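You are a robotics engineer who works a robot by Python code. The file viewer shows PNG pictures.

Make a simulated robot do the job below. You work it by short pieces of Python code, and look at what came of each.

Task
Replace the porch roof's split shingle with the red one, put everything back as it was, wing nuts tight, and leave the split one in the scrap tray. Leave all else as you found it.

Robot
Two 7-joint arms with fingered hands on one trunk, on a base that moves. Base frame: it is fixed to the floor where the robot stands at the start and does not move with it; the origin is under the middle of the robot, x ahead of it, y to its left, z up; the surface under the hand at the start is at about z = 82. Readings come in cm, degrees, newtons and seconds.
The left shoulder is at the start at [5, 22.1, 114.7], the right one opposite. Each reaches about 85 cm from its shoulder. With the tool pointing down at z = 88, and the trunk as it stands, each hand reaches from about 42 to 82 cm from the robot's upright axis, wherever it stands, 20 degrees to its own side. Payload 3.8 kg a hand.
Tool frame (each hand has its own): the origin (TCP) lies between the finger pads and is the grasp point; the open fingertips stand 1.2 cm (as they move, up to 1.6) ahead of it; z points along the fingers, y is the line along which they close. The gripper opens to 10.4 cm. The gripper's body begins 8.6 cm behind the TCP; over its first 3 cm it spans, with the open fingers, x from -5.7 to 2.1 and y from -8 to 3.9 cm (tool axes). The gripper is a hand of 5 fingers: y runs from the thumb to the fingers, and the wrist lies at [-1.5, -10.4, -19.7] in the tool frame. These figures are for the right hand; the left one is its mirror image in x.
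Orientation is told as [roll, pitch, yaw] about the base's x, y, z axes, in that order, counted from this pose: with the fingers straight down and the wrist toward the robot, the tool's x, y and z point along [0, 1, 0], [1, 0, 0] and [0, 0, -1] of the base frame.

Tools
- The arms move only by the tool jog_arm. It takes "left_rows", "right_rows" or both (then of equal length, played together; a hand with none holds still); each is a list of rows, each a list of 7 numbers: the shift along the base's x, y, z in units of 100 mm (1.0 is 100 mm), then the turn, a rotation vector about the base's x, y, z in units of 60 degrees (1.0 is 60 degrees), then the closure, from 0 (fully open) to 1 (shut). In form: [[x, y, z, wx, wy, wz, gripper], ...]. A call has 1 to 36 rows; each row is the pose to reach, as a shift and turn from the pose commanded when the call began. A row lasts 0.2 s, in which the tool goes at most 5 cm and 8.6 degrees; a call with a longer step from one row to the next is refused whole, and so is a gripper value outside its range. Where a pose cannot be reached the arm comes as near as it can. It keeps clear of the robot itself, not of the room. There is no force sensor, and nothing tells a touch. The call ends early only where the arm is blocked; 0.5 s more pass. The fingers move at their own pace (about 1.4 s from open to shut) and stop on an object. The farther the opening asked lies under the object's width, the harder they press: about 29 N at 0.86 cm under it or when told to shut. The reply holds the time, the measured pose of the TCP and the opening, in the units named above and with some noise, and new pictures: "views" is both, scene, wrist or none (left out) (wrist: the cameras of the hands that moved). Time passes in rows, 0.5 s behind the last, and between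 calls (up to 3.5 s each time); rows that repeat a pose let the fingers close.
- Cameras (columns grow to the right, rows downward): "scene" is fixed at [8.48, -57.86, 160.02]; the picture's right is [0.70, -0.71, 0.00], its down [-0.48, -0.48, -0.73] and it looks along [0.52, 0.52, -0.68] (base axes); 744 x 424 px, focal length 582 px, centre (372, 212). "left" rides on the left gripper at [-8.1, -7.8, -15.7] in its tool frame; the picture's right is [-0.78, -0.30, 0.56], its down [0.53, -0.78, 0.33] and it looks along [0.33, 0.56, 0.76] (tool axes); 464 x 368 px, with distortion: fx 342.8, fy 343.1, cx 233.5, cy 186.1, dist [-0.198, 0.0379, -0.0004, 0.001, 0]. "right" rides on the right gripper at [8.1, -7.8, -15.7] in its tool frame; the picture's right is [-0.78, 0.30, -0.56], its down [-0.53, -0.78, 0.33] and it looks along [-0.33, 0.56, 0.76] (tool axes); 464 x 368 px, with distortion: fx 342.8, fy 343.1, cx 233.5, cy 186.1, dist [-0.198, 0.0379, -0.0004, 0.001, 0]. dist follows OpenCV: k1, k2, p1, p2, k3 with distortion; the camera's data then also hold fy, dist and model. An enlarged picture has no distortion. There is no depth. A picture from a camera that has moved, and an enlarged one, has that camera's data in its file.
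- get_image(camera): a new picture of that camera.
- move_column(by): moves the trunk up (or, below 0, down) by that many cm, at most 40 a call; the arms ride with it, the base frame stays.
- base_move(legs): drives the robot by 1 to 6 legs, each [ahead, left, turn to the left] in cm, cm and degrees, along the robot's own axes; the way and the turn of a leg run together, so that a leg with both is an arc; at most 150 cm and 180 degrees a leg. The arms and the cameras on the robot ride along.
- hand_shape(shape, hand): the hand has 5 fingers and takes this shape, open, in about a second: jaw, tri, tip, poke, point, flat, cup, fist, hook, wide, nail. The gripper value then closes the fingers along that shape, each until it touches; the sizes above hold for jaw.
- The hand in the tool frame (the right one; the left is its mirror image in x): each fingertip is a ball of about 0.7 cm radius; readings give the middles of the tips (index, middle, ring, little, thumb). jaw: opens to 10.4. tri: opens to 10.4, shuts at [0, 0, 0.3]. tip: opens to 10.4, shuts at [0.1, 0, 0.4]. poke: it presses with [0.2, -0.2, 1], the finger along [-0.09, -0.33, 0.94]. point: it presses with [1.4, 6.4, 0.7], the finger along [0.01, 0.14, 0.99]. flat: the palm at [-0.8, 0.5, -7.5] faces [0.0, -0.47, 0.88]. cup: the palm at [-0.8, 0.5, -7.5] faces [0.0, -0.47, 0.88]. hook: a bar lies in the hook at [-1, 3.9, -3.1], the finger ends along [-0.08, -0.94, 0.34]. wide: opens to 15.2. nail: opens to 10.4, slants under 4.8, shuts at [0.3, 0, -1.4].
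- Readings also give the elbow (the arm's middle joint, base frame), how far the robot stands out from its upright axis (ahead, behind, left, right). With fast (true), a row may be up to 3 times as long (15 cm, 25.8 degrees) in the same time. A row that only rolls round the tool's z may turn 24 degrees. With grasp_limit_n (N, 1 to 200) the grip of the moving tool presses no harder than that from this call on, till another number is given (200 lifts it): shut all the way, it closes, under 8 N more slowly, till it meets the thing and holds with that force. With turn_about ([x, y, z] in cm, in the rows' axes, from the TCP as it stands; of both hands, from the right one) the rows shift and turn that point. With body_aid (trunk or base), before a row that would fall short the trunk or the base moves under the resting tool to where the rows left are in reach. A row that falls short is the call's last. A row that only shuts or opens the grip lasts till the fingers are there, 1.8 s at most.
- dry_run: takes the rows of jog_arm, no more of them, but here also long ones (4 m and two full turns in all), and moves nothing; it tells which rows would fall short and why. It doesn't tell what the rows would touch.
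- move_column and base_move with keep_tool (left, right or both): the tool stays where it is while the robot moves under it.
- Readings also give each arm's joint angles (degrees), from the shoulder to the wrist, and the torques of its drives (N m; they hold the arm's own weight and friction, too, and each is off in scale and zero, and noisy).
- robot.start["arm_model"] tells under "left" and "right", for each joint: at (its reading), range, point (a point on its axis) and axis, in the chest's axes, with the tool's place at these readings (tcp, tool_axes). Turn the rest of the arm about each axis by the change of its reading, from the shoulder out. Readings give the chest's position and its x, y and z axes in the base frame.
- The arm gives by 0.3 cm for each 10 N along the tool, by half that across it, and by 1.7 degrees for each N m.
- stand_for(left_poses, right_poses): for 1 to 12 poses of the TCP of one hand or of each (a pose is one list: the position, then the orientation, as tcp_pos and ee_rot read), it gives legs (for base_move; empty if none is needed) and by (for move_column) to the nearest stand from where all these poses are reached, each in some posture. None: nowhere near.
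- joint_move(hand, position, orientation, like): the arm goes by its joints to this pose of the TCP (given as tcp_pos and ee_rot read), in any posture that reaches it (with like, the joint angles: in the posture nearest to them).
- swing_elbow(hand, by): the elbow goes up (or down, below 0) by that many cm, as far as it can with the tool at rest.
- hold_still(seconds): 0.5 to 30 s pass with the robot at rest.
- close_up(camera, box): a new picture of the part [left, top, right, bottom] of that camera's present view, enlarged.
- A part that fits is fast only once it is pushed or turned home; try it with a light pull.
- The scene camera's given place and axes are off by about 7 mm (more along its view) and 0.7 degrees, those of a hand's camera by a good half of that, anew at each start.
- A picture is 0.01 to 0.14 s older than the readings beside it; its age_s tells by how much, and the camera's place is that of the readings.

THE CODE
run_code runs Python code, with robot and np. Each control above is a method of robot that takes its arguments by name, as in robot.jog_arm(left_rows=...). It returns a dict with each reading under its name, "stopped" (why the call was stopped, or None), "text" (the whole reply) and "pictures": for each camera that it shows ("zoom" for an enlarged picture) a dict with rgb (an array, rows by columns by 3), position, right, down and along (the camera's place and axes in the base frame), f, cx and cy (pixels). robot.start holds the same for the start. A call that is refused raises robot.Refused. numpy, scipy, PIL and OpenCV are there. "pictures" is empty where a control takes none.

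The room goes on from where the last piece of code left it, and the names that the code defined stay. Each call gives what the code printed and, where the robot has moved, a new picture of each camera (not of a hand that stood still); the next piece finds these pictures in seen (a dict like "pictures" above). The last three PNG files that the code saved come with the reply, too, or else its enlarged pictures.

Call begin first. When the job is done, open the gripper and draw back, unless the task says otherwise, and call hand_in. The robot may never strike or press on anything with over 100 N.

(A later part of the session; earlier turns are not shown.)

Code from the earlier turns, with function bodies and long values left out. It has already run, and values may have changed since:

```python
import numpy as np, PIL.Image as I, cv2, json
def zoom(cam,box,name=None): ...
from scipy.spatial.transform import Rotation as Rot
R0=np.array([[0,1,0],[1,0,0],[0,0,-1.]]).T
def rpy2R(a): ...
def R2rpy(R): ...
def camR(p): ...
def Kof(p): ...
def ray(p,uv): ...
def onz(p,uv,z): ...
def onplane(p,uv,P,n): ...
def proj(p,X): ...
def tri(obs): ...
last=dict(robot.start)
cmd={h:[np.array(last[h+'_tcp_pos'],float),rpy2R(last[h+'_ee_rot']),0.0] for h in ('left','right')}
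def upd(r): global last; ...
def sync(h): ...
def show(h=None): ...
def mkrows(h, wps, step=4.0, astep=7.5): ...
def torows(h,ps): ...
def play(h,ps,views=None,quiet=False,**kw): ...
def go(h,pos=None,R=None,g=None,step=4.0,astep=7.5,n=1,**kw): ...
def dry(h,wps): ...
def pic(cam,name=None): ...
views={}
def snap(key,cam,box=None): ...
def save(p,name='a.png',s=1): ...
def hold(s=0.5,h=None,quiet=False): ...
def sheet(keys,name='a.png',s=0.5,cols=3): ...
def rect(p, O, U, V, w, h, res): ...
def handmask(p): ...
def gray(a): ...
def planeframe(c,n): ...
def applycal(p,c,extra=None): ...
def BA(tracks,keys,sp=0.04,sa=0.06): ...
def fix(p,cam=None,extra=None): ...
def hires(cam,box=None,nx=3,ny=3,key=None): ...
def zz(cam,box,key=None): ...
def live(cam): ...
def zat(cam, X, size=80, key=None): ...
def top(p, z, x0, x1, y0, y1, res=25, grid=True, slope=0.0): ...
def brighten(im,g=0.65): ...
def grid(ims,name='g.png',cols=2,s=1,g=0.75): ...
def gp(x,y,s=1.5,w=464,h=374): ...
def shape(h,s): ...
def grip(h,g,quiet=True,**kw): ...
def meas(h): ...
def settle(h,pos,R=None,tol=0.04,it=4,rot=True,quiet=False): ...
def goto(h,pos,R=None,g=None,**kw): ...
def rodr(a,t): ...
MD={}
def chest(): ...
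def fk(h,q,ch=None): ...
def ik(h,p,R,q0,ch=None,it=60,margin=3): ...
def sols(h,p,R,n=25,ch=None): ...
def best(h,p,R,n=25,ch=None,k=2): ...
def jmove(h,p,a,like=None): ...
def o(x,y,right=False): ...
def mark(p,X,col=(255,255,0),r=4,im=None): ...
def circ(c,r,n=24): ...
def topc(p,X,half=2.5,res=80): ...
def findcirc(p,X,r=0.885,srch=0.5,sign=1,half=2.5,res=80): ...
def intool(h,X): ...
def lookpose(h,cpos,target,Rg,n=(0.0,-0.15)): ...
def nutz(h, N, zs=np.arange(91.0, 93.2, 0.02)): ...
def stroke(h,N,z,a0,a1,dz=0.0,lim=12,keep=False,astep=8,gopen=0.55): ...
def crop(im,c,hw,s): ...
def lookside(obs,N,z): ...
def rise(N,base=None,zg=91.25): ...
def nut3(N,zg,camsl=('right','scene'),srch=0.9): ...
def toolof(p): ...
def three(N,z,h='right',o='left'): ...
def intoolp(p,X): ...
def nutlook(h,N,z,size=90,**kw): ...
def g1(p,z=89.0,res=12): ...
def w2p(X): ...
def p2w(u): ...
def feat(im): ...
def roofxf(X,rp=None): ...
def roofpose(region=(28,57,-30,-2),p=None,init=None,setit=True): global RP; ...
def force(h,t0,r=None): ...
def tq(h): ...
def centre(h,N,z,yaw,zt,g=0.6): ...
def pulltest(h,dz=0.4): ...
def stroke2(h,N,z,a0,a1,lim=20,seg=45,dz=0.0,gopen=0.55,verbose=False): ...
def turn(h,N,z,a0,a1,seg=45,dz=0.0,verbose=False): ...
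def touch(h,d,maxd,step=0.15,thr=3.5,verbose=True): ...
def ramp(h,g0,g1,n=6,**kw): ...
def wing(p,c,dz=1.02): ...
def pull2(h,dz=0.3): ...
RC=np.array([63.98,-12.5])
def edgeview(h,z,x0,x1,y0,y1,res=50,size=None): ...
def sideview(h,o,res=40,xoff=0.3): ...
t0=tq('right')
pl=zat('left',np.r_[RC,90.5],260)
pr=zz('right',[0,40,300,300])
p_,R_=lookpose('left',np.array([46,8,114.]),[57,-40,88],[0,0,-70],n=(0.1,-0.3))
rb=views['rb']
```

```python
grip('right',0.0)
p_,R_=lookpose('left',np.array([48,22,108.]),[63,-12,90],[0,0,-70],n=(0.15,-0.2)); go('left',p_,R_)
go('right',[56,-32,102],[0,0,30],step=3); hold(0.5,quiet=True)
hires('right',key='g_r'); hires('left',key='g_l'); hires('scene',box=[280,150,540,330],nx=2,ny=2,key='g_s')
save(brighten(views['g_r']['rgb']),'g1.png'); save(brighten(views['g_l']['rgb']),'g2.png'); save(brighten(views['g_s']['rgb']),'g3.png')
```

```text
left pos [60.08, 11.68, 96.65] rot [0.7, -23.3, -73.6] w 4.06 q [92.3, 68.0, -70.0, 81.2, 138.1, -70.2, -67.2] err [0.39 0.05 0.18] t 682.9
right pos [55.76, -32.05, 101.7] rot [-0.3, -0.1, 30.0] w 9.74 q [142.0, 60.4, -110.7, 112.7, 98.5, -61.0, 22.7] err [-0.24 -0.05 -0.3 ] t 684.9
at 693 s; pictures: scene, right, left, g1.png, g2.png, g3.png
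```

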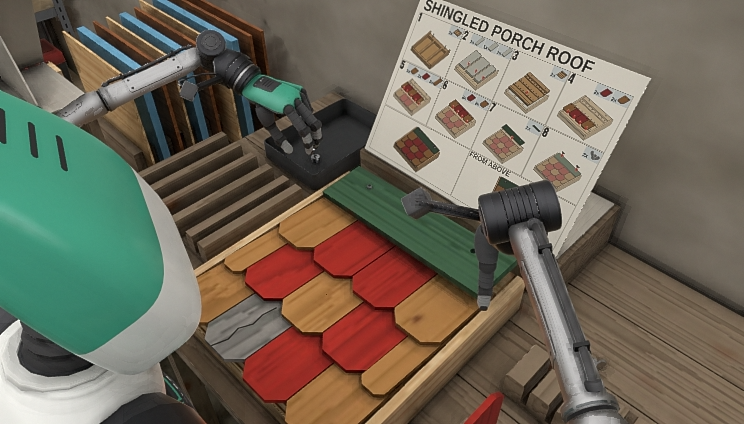

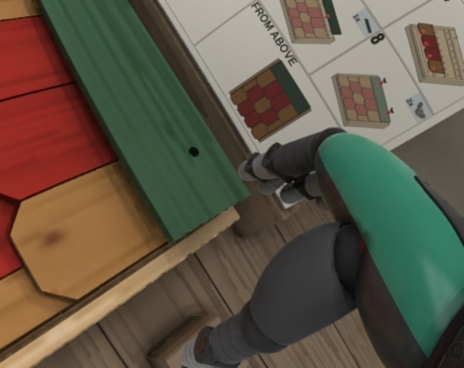

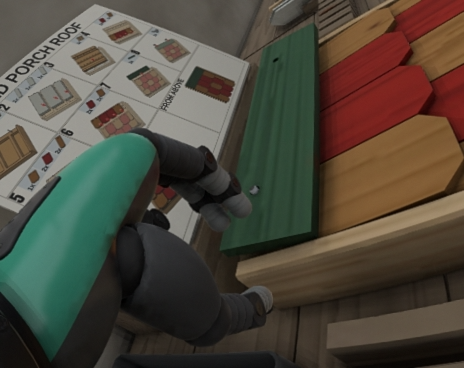

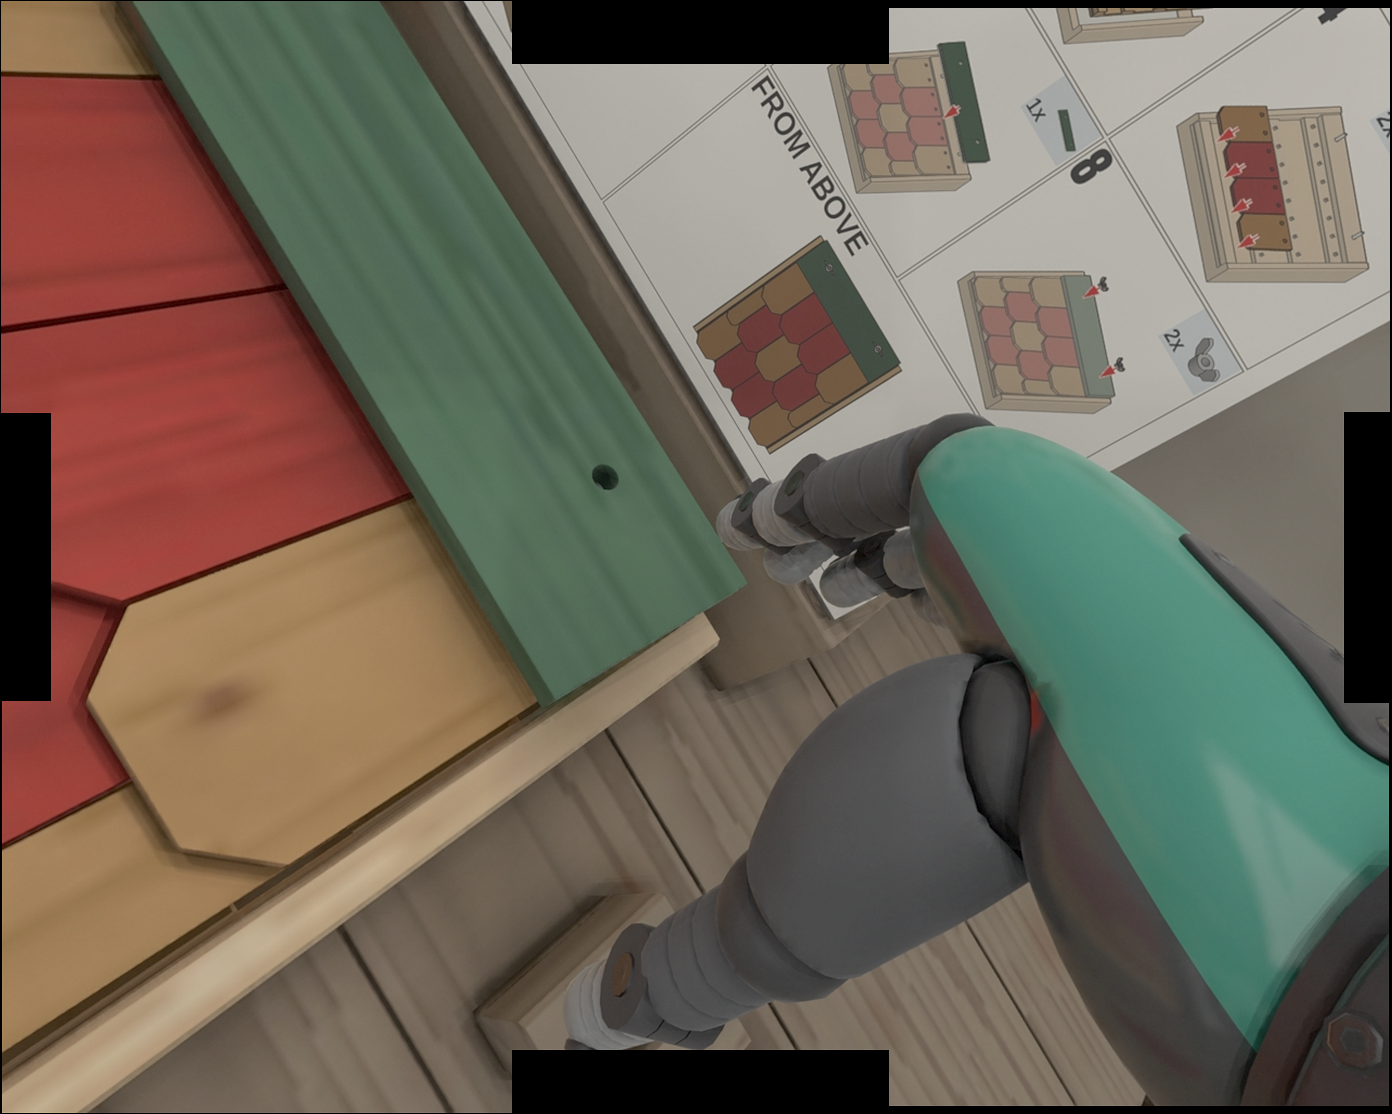

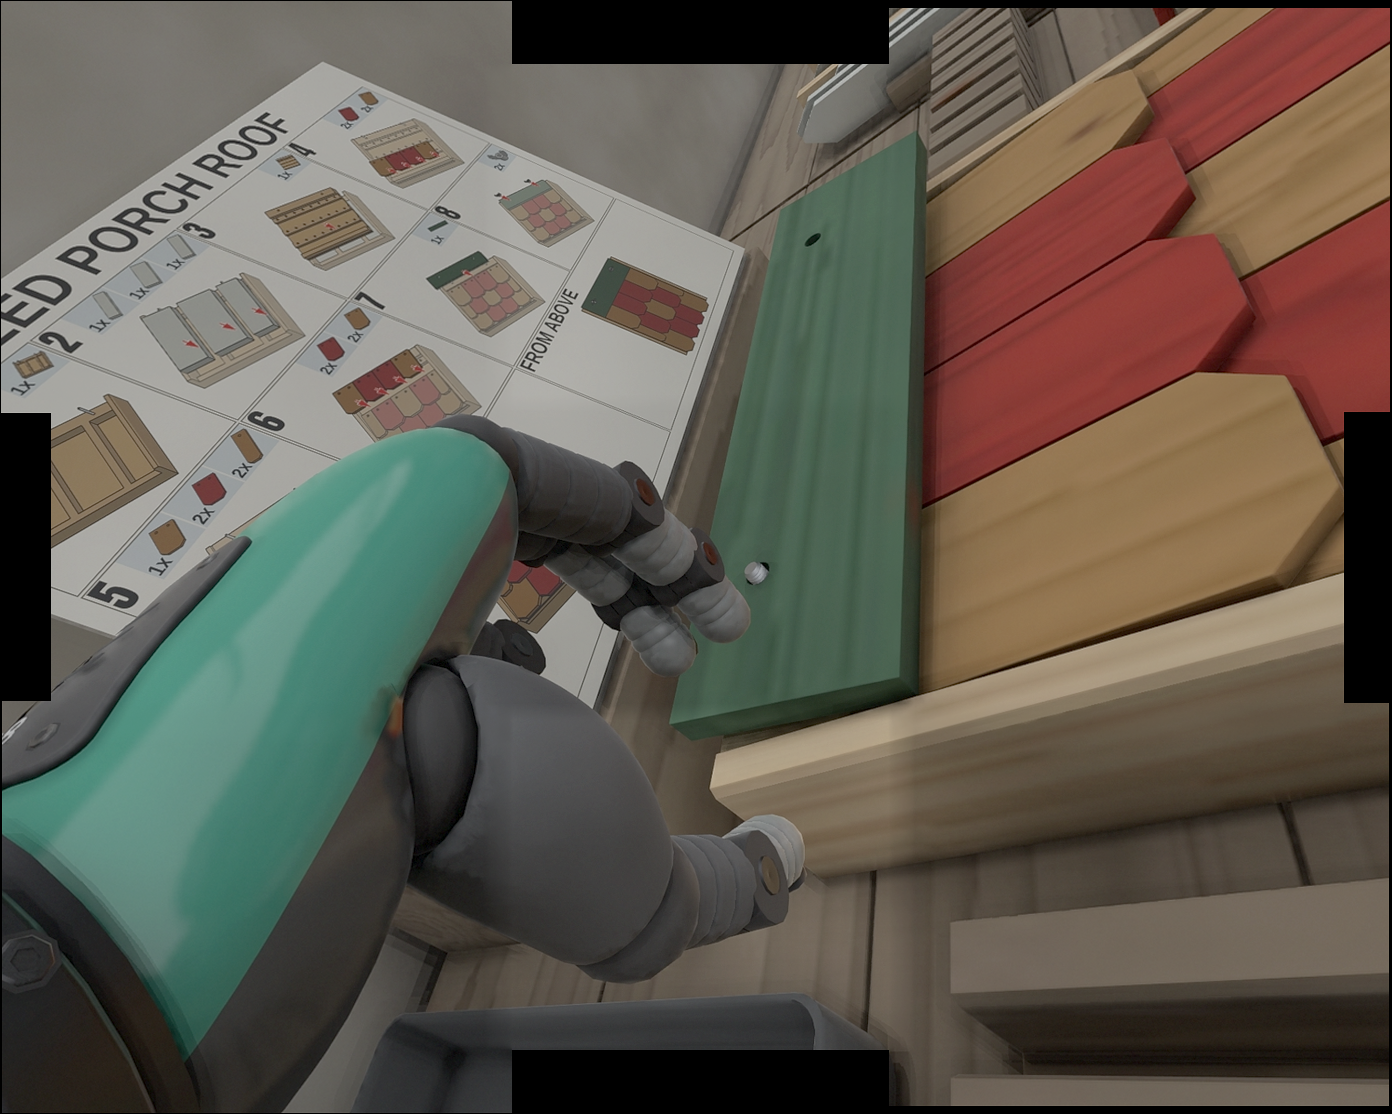

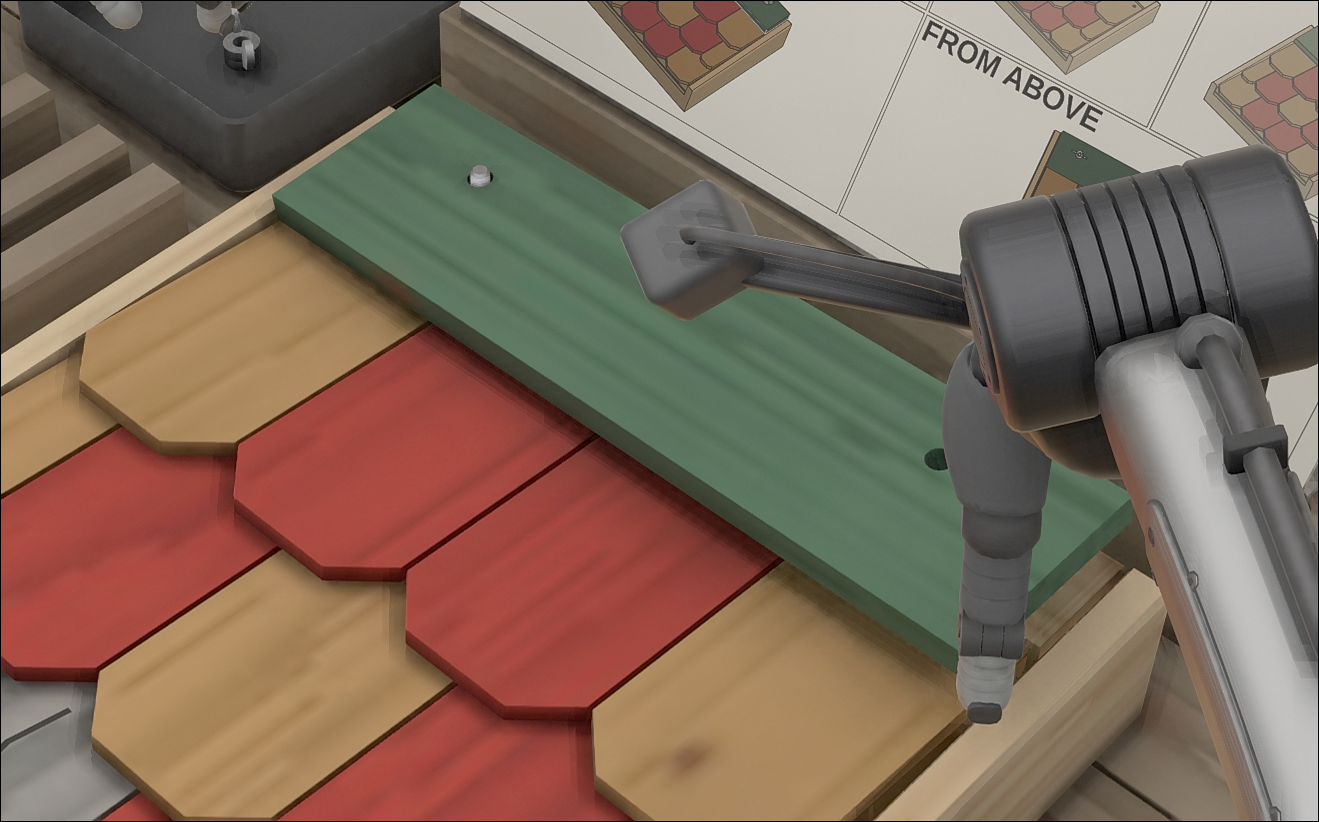

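```python
gr,gl,gs=views['g_r'],views['g_l'],views['g_s']
C=[tri([(gl,(900,678)),(gs,(273,194))]),tri([(gl,(669,722)),(gs,(436,84))]),tri([(gl,(779,211)),(gr,(747,582))]),tri([(gl,(917,131)),(gr,(555,699))])]
for c in C: print(c)
C=np.array([c[0] for c in C]); cen=C.mean(0); ey=(C[0]+C[1]-C[2]-C[3])/2; ex_=(C[1]+C[2]-C[0]-C[3])/2; print(cen,ex_,ey,np.linalg.norm(ex_),np.linalg.norm(ey))
ey/=np.linalg.norm(ey); ex_-=ey*(ex_@ey); ex_/=np.linalg.norm(ex_); ez=np.cross(ex_,ey); Rb=np.c_[ex_,ey,ez]; print(R2rpy(Rb@R0))
print('near-left bottom',tri([(gl,(918,692)),(gs,(275,215))]))
roofpose()
```

```text
(array([59.65,  5.74, 89.77]), [0.07, 0.07])
(array([68.71,  5.24, 90.57]), [0.07, 0.07])
(array([ 66.95, -30.6 ,  93.05]), [0.01, 0.01])
(array([ 57.76, -30.24,  92.28]), [0.02, 0.02])
[ 63.27 -12.46  91.42] [ 9.13 -0.43  0.79] [ 1.83 35.91 -2.49] 9.170050415687577 36.04752471962701
[-3.98 -4.94 -2.58]
near-left bottom (array([59.59,  5.63, 88.75]), [0.04, 0.04])
roof [ 0.57 -0.25  1.8 ] corr 0.96
at 695 s; pictures: 1119_zoom.png
```

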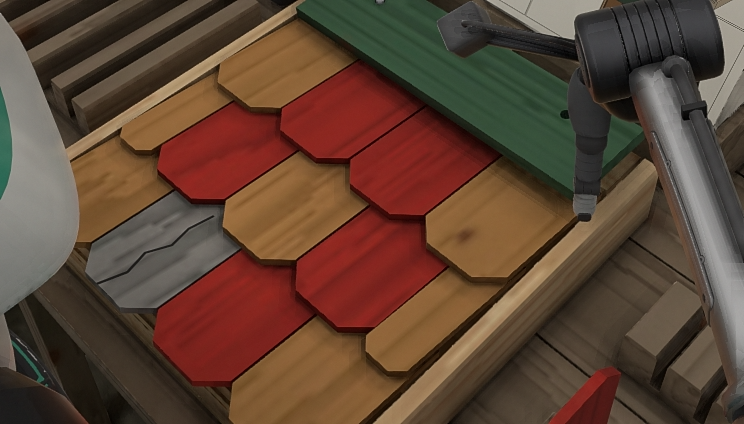

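```python
Rg=Rb@R0; Pg=cen-0.28*ez-0.1*ey
go('right',Pg+5*ez,Rg,g=0.0,step=2.5,quiet=True)
go('right',Pg+1.6*ez,step=1.2,quiet=True); t0=tq('right')
for d in (1.0,0.5,0):
    go('right',Pg+d*ez,quiet=True); F=force('right',t0); print(d,meas('right')[0]-cmd['right'][0],F)
    if np.linalg.norm(F)>6: break
r=grip('right',1.0,quiet=False,grasp_limit_n=200); print(force('right',t0))
ims=[zz('right',[0,0,464,368])['rgb']]
for i in range(3):
    r=go('right',cmd['right'][0]+[0,0,1.5],step=0.4,quiet=True); F=force('right',t0); print(meas('right')[0],F,r['right_grip_width'])
    ims.append(zz('right',[0,0,464,368])['rgb'])
    if np.linalg.norm(F)>12: break
ims.append(zat('left',[63,-8,92],330)['rgb']); ims.append(zat('scene',[64,-3,92],150)['rgb'][25:399,140:604])
grid(ims,'g1.png',cols=3)
```

```text
1.0 [ 0.03  0.07 -0.05] [ 0.9  -0.12 -1.12]
0.5 [-0.03 -0.07 -0.08] [ 0.8   0.2  -1.19]
0 [-0.08 -0.14  0.09] [ 0.38  0.67 -0.53]
1.0 w 9.06 [[0.59, 5.39, 0.35], [-1.13, 5.06, 0.35], [-2.86, 5.09, 0.06], [-4.24, 5.01, -1.59], [0.0, -5.19, 0.33]]
[-0.18  0.24 -1.51]
[ 63.25 -12.68  92.68] [ 2.99 -0.17  1.  ] 8.92
[ 63.32 -12.66  94.1 ] [0.28 0.26 2.03] 8.91
[ 63.29 -12.66  95.72] [1.   0.31 1.28] 8.92
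at 707 s; pictures: scene, right, g1.png
```

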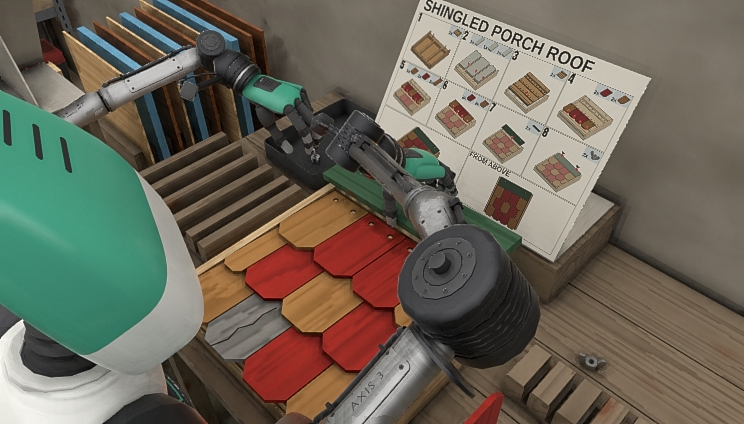

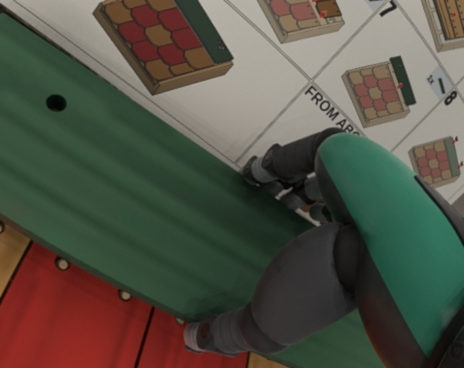

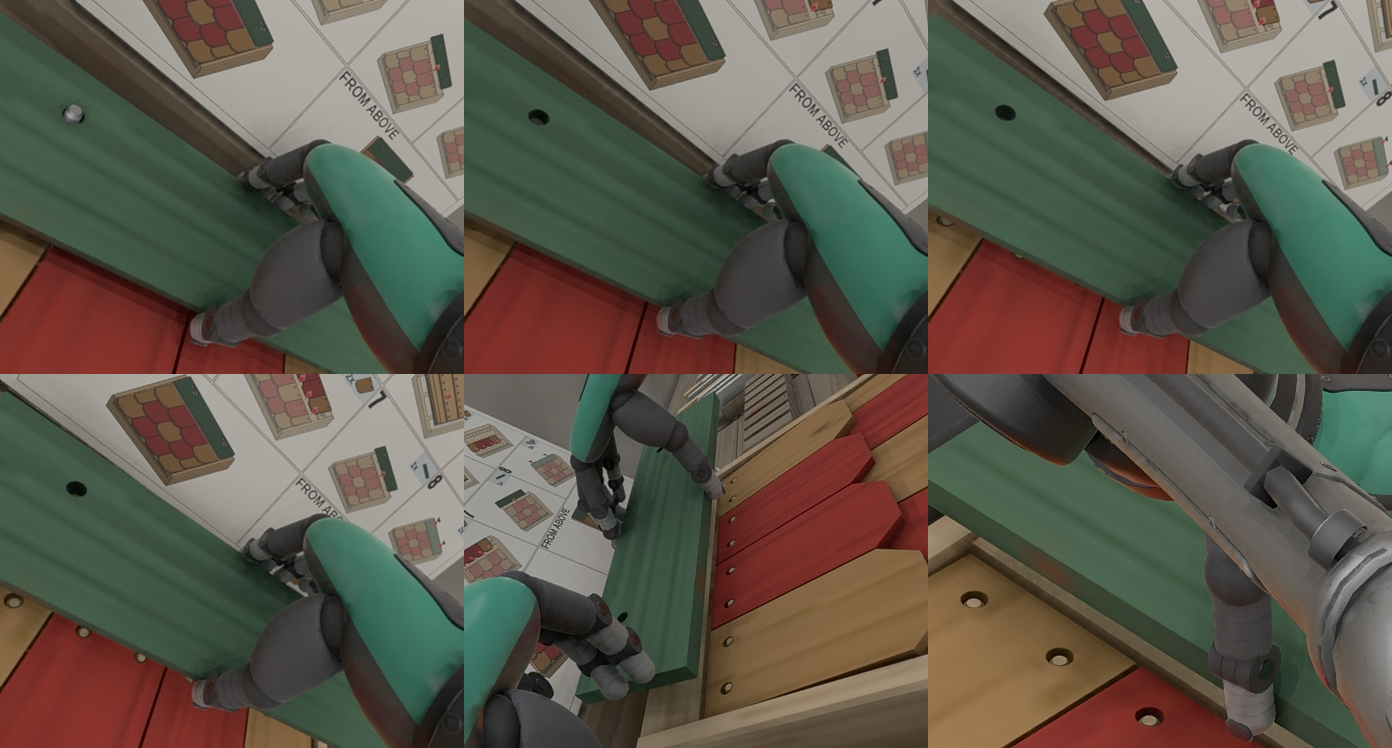

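```python
def carry(h,wps,wmin,**kw):
    for w in wps:
        r=go(h,w[0],w[1] if len(w)>1 else None,quiet=True,**kw)
        if r['stopped'] or r[h+'_grip_width']<wmin: print('CARRY HALT',w[0],r[h+'_grip_width']); return False
    print('carried',meas(h)[0],r[h+'_ee_rot'],r[h+'_grip_width']); return True
ok=carry('right',[([61,-13,96.5],[0,0,0]),([58,-25,96],),([56.6,-40,95.5],),([56.6,-52.3,95],[0,0,-1]),([56.6,-52.3,90],)],8.3,step=2,astep=3)
if ok:
    p_,R_=lookpose('left',np.array([46,8,114.]),[57,-40,88],[0,0,-70],n=(0.1,-0.3)); go('left',p_,R_,quiet=True)
    grid([zat('left',[57,-48,88],200)['rgb'],zz('right',[0,0,464,368])['rgb'],zat('scene',[57,-42,88],250)['rgb'][25:399,140:604]],'g1.png',cols=3)
```

```text
carried [ 56.54 -52.46  90.05] [0.2, -0.1, -1.2] 8.87
at 716 s; pictures: scene, right, left, g1.png
```

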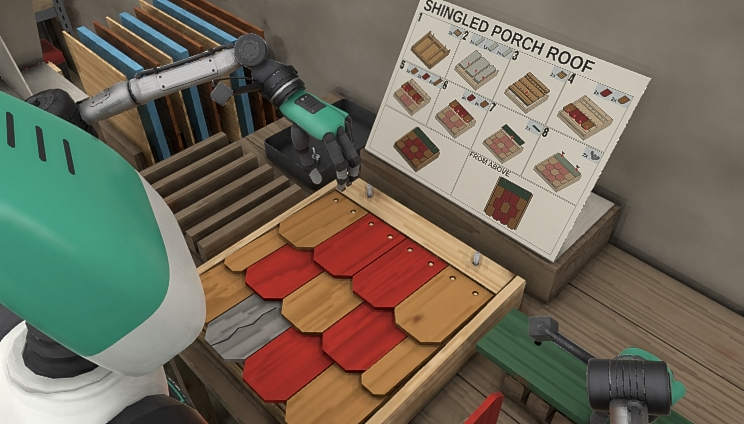

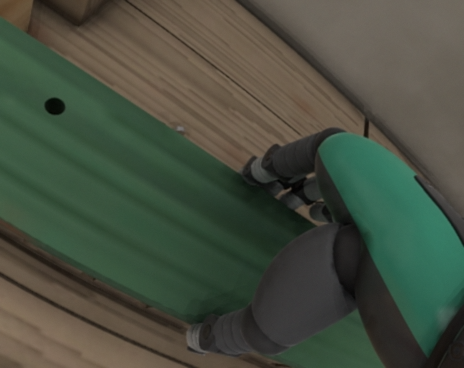

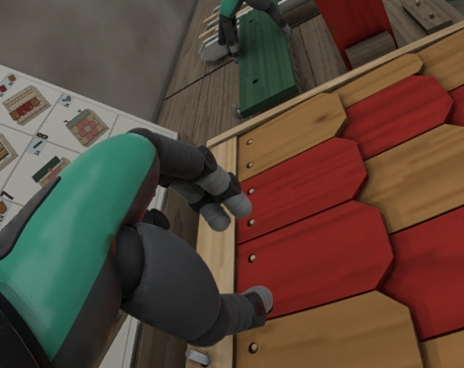

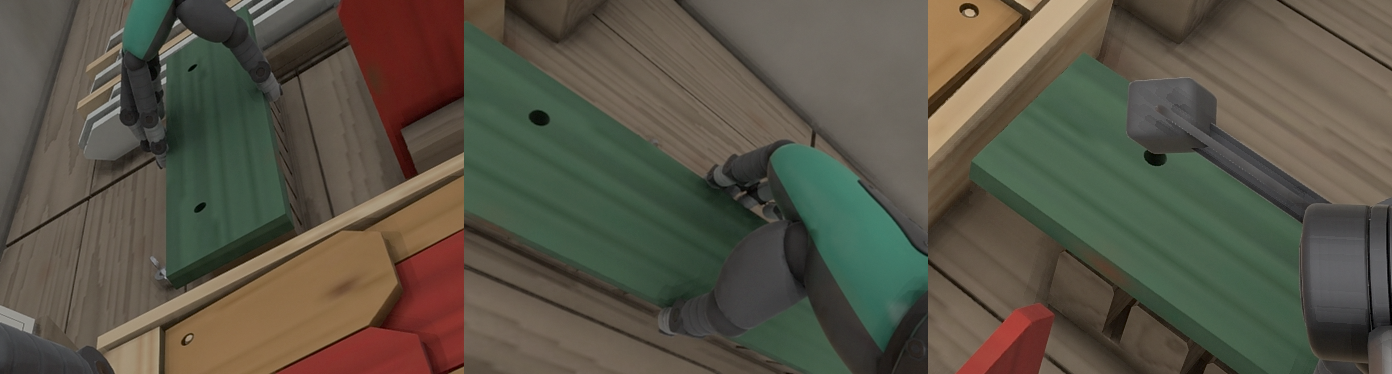

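```python
go('right',[56.6,-52.3,88.5],step=0.6,quiet=True)
hit=touch('right',[0,0,-1],1.8,step=0.2,thr=5); print(hit)
if hit:
    go('right',cmd['right'][0]+[0,0,0.12],quiet=True); RIDGE_PARK=cmd['right'][0].copy(); print(RIDGE_PARK)
    ramp('right',0.2,0.0,5); hold(0.5,quiet=True); print(last['right_grip_width'],last['right_fingertips'])
    go('right',cmd['right'][0]+[0,0,8],step=1.2)
    go('right',[54,-30,102],[0,0,30],step=3); hold(0.5,quiet=True)
    hires('right',key='h_r'); save(brighten(views['h_r']['rgb']),'g1.png')
```

```text
[ 56.6 -52.3  88.1] lag -0.03 F [-1.12 -0.49  0.11]
   [ 56.6 -52.3  87.9] lag -0.1 F [-1.61 -0.4   0.11]
   [ 56.6 -52.3  87.7] lag 0.06 F [-2.4  -0.58 -1.48]
   [ 56.6 -52.3  87.5] lag 0.22 F [-3.03 -1.01 -4.49]
   [ 56.6 -52.3  87.3] lag 0.38 F [-0.51  0.2  -9.17]
True
[ 56.6  -52.3   87.42]
9.68 [[0.62, 5.9, 0.29], [-1.12, 5.94, 0.37], [-2.77, 6.01, 0.15], [-4.38, 5.75, -1.95], [-0.07, -6.09, 0.22]]
right pos [56.63, -52.49, 95.23] rot [0.2, -0.2, -1.1] w 9.68 q [136.6, 83.7, -112.7, 111.7, 78.8, -66.1, 31.6] err [ 0.03 -0.19 -0.19] t 729.9
right pos [53.6, -29.98, 102.14] rot [0.2, 0.2, 30.0] w 9.68 q [143.0, 59.9, -108.8, 116.4, 98.2, -62.6, 27.8] err [-0.4   0.02  0.14] t 732.3
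at 735 s; pictures: scene, right, g1.png
```

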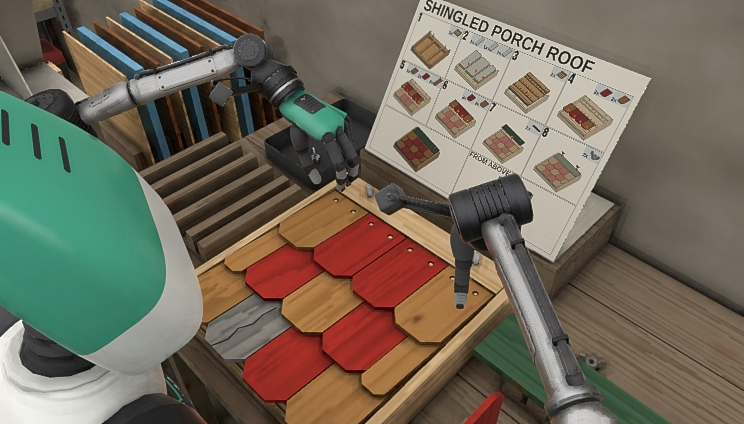

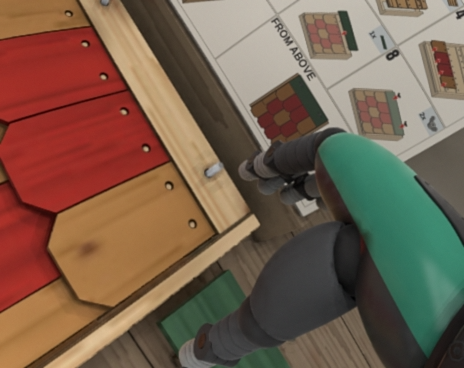

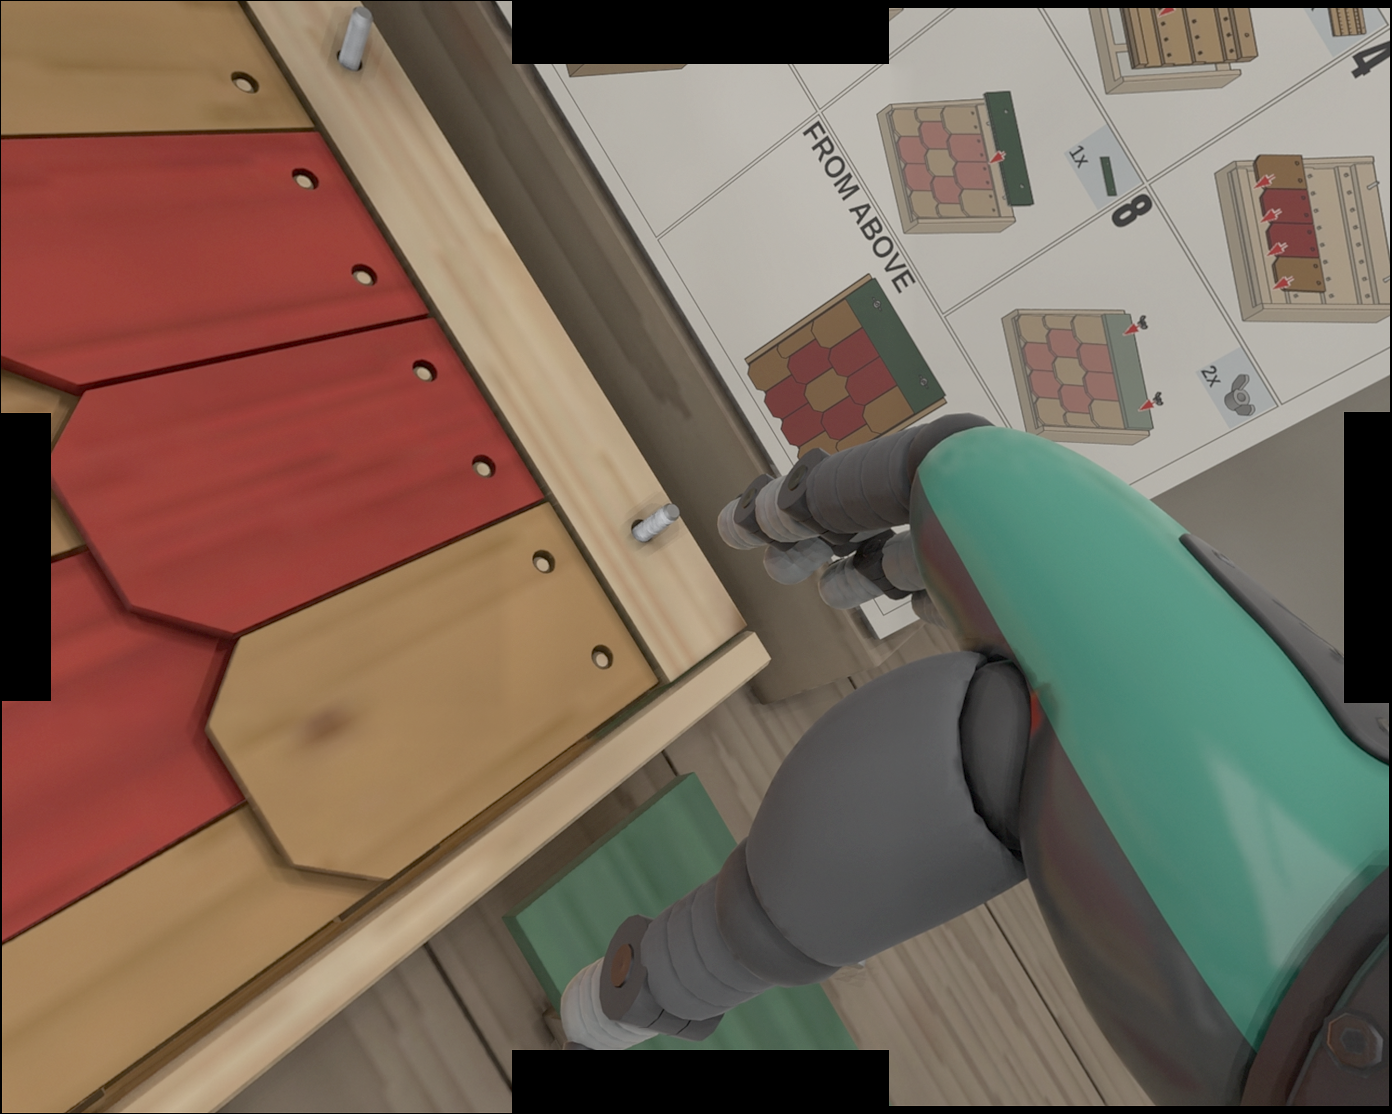

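```python
go('right',[54,-22,98],[0,15,40],step=3); hold(0.5,quiet=True)
hires('right',key='h_r'); hires('left',key='h_l'); hires('scene',box=[190,170,540,424],nx=3,ny=3,key='h_s')
def tops(p,z0,slope,xc,x0,x1,y0,y1,res):
    return brighten(top(p,z0+slope*((x0+x1)/2-xc),x0,x1,y0,y1,res,slope=slope))
save(np.vstack([tops(views[k],89.3,-0.064,47.4,56,68,-32,7,40) for k in ('h_r','h_l','h_s')]),'g1.png')
grid([zat('right',[61.5,-14.7,88.4],78,'pg_r')['rgb'],zat('left',[61.5,-14.7,88.4],78,'pg_l')['rgb']],'g2.png',s=2)
```

```text
right pos [53.72, -22.28, 97.96] rot [0.1, 15.2, 40.0] w 9.68 q [135.6, 38.3, -107.7, 102.1, 107.4, -67.6, 21.2] err [-0.28 -0.28 -0.04] t 738.1
at 749 s; pictures: scene, right, g1.png, g2.png
```

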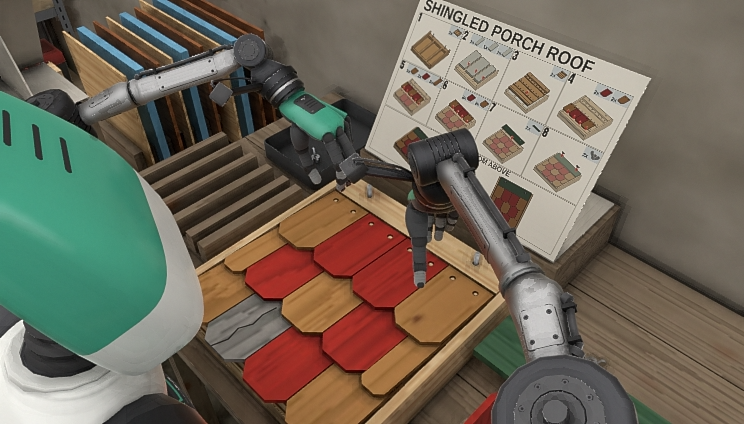

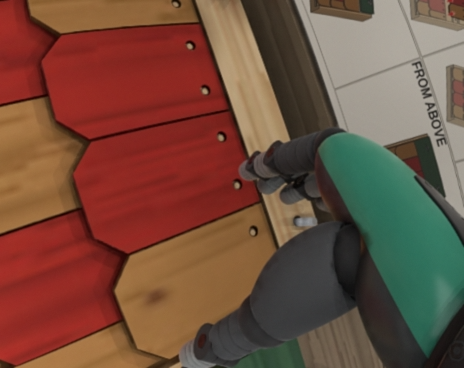

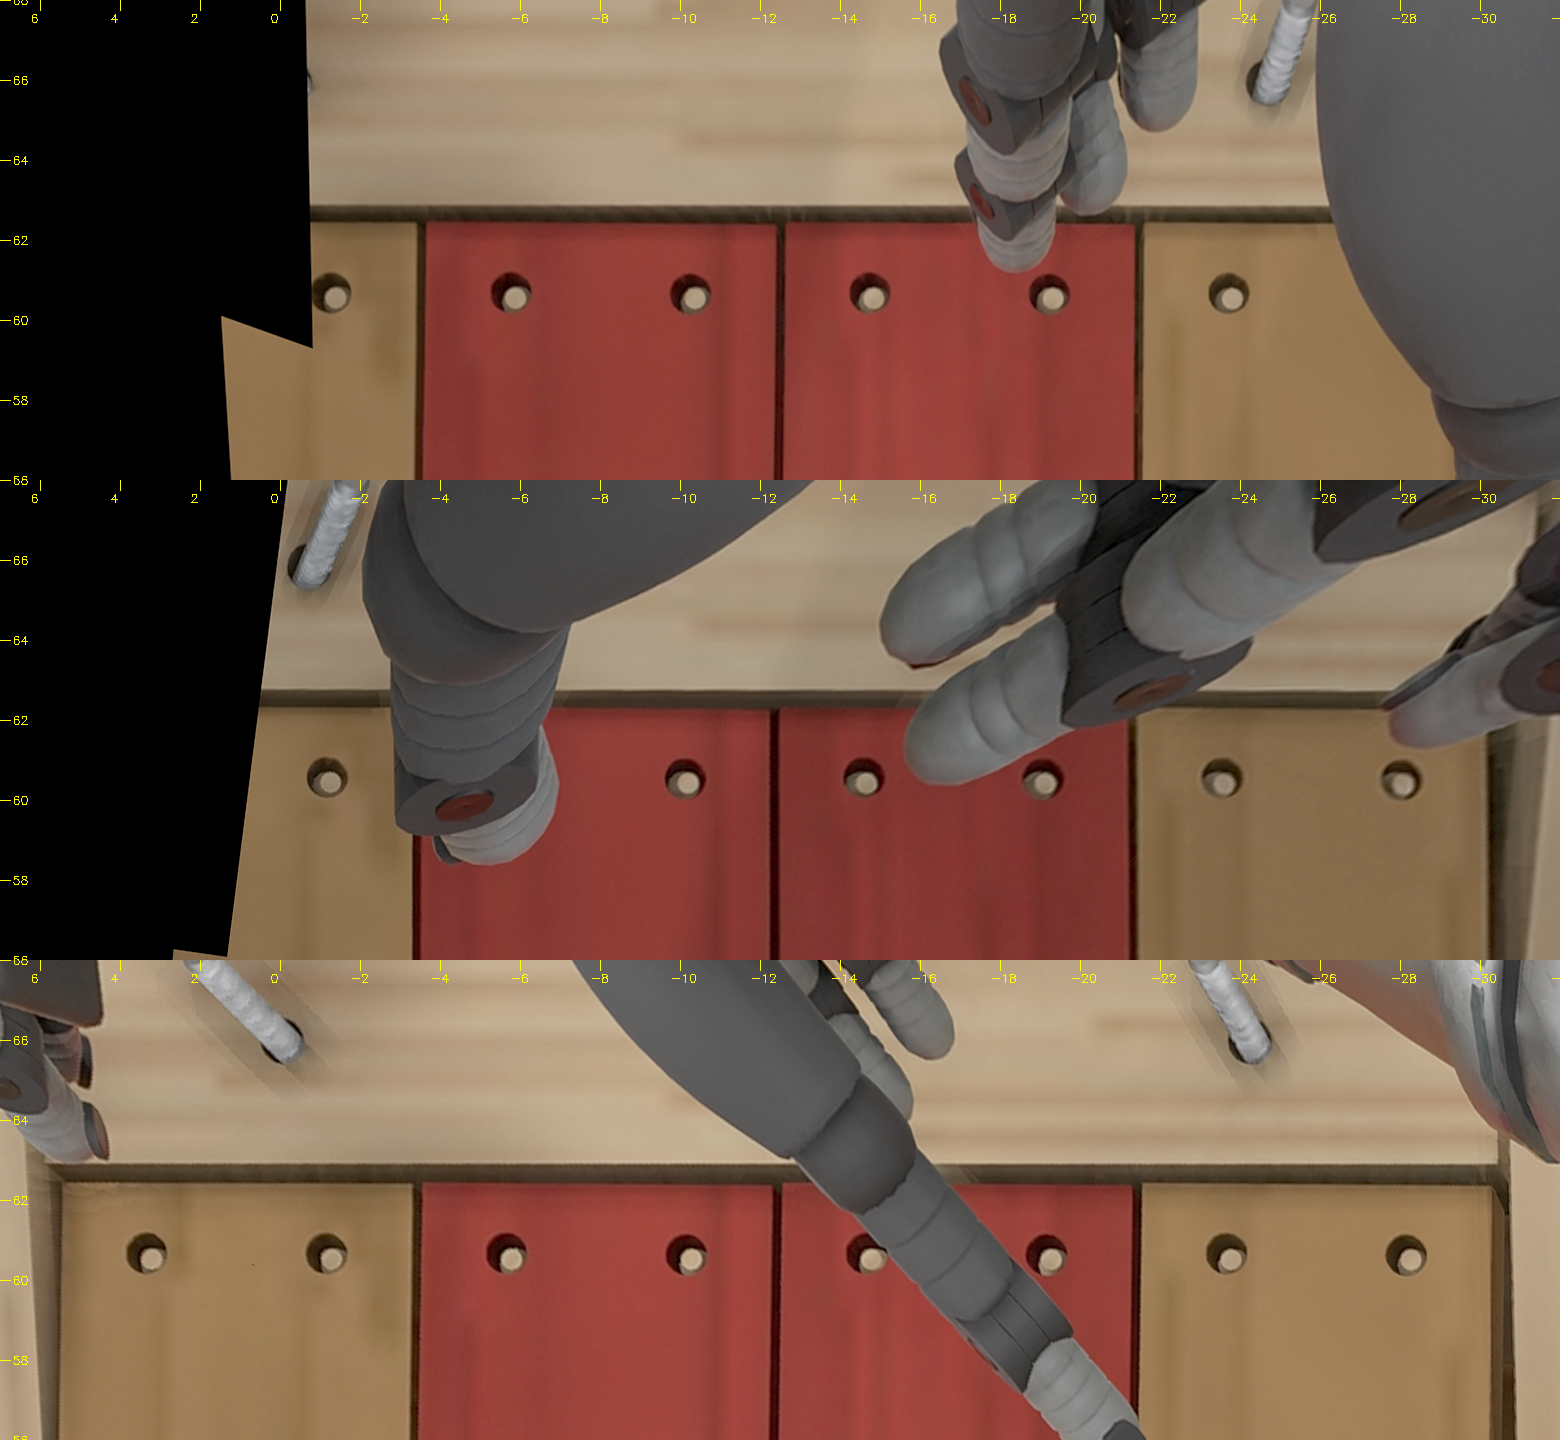

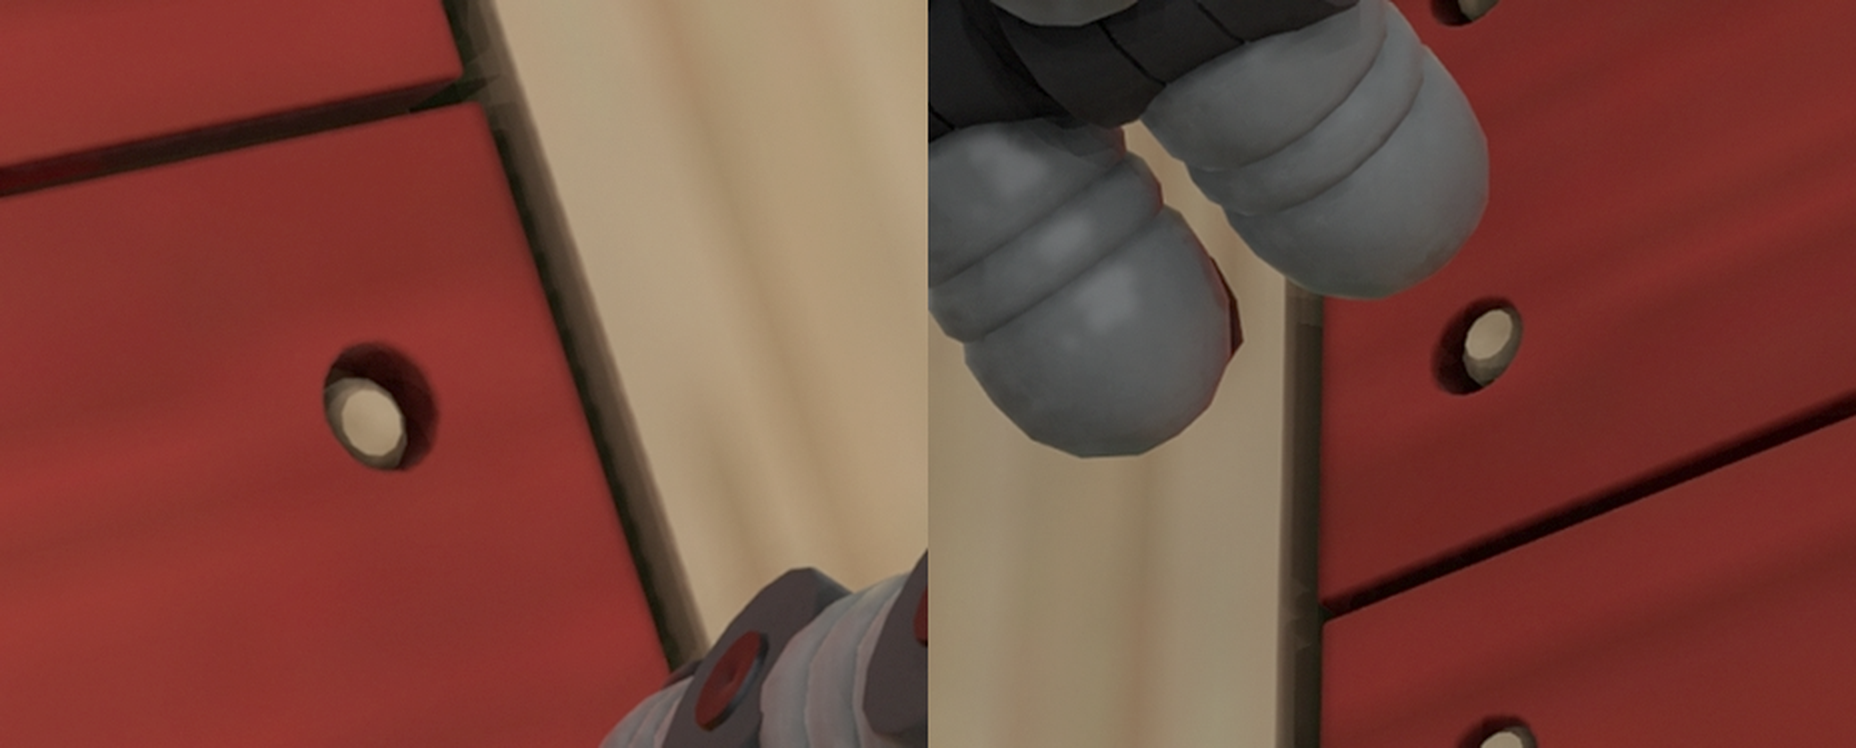

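```python
go('right',[54,-32,102],[0,0,60],step=3,quiet=True)
r=shape('left','poke'); print(r['left_fingertips'],r['left_grip_width'])
r=grip('left',1.0,quiet=False,grasp_limit_n=200)
def Ry(a): return Rot.from_euler('y',a,degrees=True).as_matrix()
def Rz(a): return Rot.from_euler('z',a,degrees=True).as_matrix()
def Rx(a): return Rot.from_euler('x',a,degrees=True).as_matrix()
PH0=3.66
def un(ph): c,s=np.cos(np.radians(ph)),np.sin(np.radians(ph)); return np.array([-c,0,s]),np.array([s,0,c])
def Hof(row,yc): return np.array([62.31-10.5*row,yc,87.74])
def grabpose(H,ph,s=10.3,hn=0.67):
    u,n=un(ph); return H+s*u+hn*n,Ry(ph)@rpy2R([0,0,90])
RLIFT=Ry(-38)@rpy2R([0,0,-105])
print(R2rpy(RLIFT))
for nm,row,yc in [('T3',0,-16.95),('T1',0,1.1),('M3',1,-12.45),('M2',1,-3.45),('B2',2,-7.95)]:
    H=Hof(row,yc); P,R=grabpose(H,11.7); u,n=un(PH0); B=H+15.7*u+0.65*n
    print(nm,[(np.round(q),np.round(fk('right',q)[2][3])) for q in best('right',P,R,n=10,k=1)],[(np.round(q),np.round(fk('left',q)[2][3])) for q in best('left',B+[0,0,0.3],RLIFT,n=10,k=1)])
```

```text
[[-0.18, 0.51, 0.39], [0.9, -0.25, -4.27], [2.51, -0.73, -5.23], [3.87, -0.9, -5.55], [-0.97, -0.01, -3.89]] 0.0
1.0 w 0.0 [[-0.18, 0.02, 0.33], [0.94, -0.33, -4.67], [2.43, -0.81, -5.46], [3.71, -0.75, -6.22], [-0.57, -0.27, -4.11]]
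[  37.04    9.17 -101.92]
T3 [(array([ 126.,   31., -116.,   89.,  -33.,   58.,  130.]), array([ 35., -51., 116.]))] [(array([  68.,   37.,  -56.,  132., -123.,   76.,  144.]), array([32., 22., 94.]))]
T1 [(array([ 115.,    3., -104.,   66.,  138.,  -57.,  -37.]), array([ 39., -36., 113.]))] [(array([-51.,  95.,  65., 139.,  96., -45., -66.]), array([ 16.,  35., 108.]))]
M3 [(array([ 118.,   37., -102.,  112.,  125.,  -52.,  -24.]), array([ 35., -53., 113.]))] []
M2 [(array([114.,  21., -98., 101., -60.,  50., 165.]), array([ 38., -45., 112.]))] []
B2 [] []
at 755 s; pictures: scene, right, left
```

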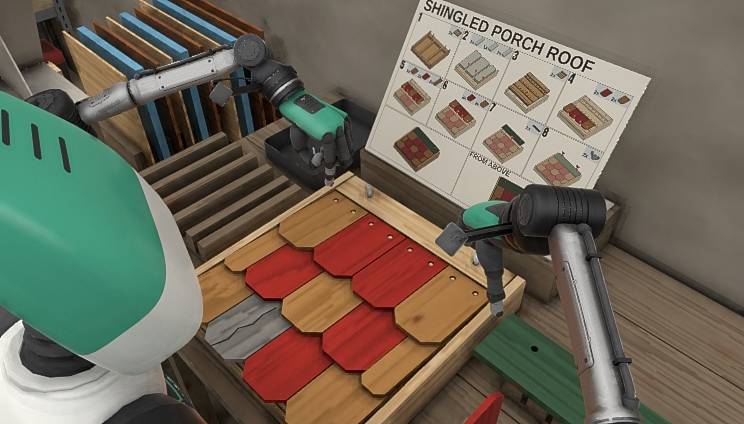

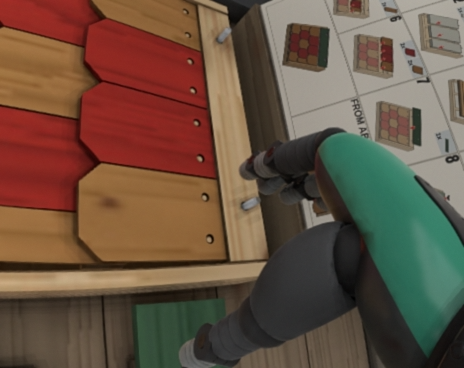

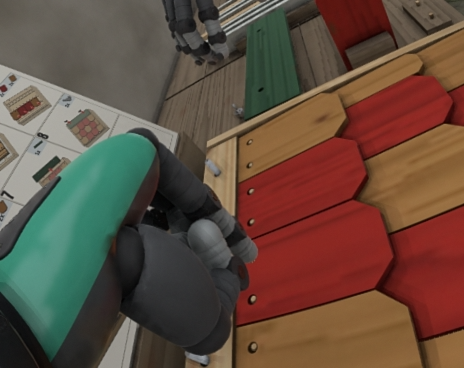

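```python
def chestat(bx,by,z): return np.array([0.67+bx-0.35*(z-115.27),by,z]),Ry(8.1-0.71*(z-115.27))
def bestb(h,p,R,ch):
    out=[]; lo,hi=MD[h]['rng'].T
    for q0 in ([100,60,-80,100,120,-60,-40],[70,60,-50,110,100,-70,-50],[120,70,-110,110,130,-50,-40],[50,50,-30,110,90,-80,-60]):
        q,e=ik(h,np.array(p,float),R,q0,ch,it=30,margin=8)
        if e<0.1 and q[5]<0: out.append(q)
    if not out: return None
    q=max(out,key=lambda q:np.minimum(q-lo,hi-q).min()); return q
def mg(h,q): 
    lo,hi=MD[h]['rng'].T; return -1 if q is None else int(np.minimum(q-lo,hi-q).min())
for lean in (25,35):
  RL=Ry(-lean)@rpy2R([0,0,-100])
  for bx,z in [(3,115),(-3,115),(-3,109),(-9,115),(-15,115),(-21,115)]:
    ch=chestat(bx,-15.5,z); s=''
    for nm,row,yc in [('T3',0,-16.95),('T2',0,-7.95),('T1',0,1.1),('M3',1,-12.45),('M2',1,-3.45),('B2',2,-7.95)]:
        H=Hof(row,yc); P,R=grabpose(H,11.7); u,n=un(PH0); B=H+15.7*u+0.65*n
        s+=' %s %d/%d'%(nm,mg('right',bestb('right',P,R,ch)),mg('left',bestb('left',B+[0,0,0.3],RL,ch)))
    print(lean,bx,z,s)
```

```text
25 3 115  T3 44/24 T2 39/19 T1 22/19 M3 39/-1 M2 42/-1 B2 21/-1
25 -3 115  T3 41/38 T2 28/33 T1 -1/33 M3 48/12 M2 37/9 B2 33/-1
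25 -3 109  T3 38/32 T2 33/27 T1 13/27 M3 47/-1 M2 39/-1 B2 28/-1
25 -9 115  T3 -1/53 T2 -1/48 T1 -1/48 M3 44/24 M2 29/22 B2 47/-1
25 -15 115  T3 -1/46 T2 -1/58 T1 -1/53 M3 32/38 M2 -1/36 B2 43/13
25 -21 115  T3 -1/33 T2 -1/46 T1 -1/49 M3 -1/54 M2 -1/52 B2 34/26
35 3 115  T3 44/18 T2 39/13 T1 22/13 M3 39/-1 M2 42/-1 B2 21/-1
35 -3 115  T3 41/31 T2 28/26 T1 -1/26 M3 48/-1 M2 37/-1 B2 33/-1
35 -3 109  T3 38/25 T2 33/20 T1 13/20 M3 47/-1 M2 39/-1 B2 28/-1
35 -9 115  T3 -1/45 T2 -1/40 T1 -1/40 M3 44/18 M2 29/15 B2 47/-1
35 -15 115  T3 -1/51 T2 -1/56 T1 -1/56 M3 32/31 M2 -1/29 B2 43/-1
35 -21 115  T3 -1/41 T2 -1/53 T1 -1/54 M3 -1/46 M2 -1/43 B2 34/19
at 755 s; pictures: none, as the robot has not moved
```

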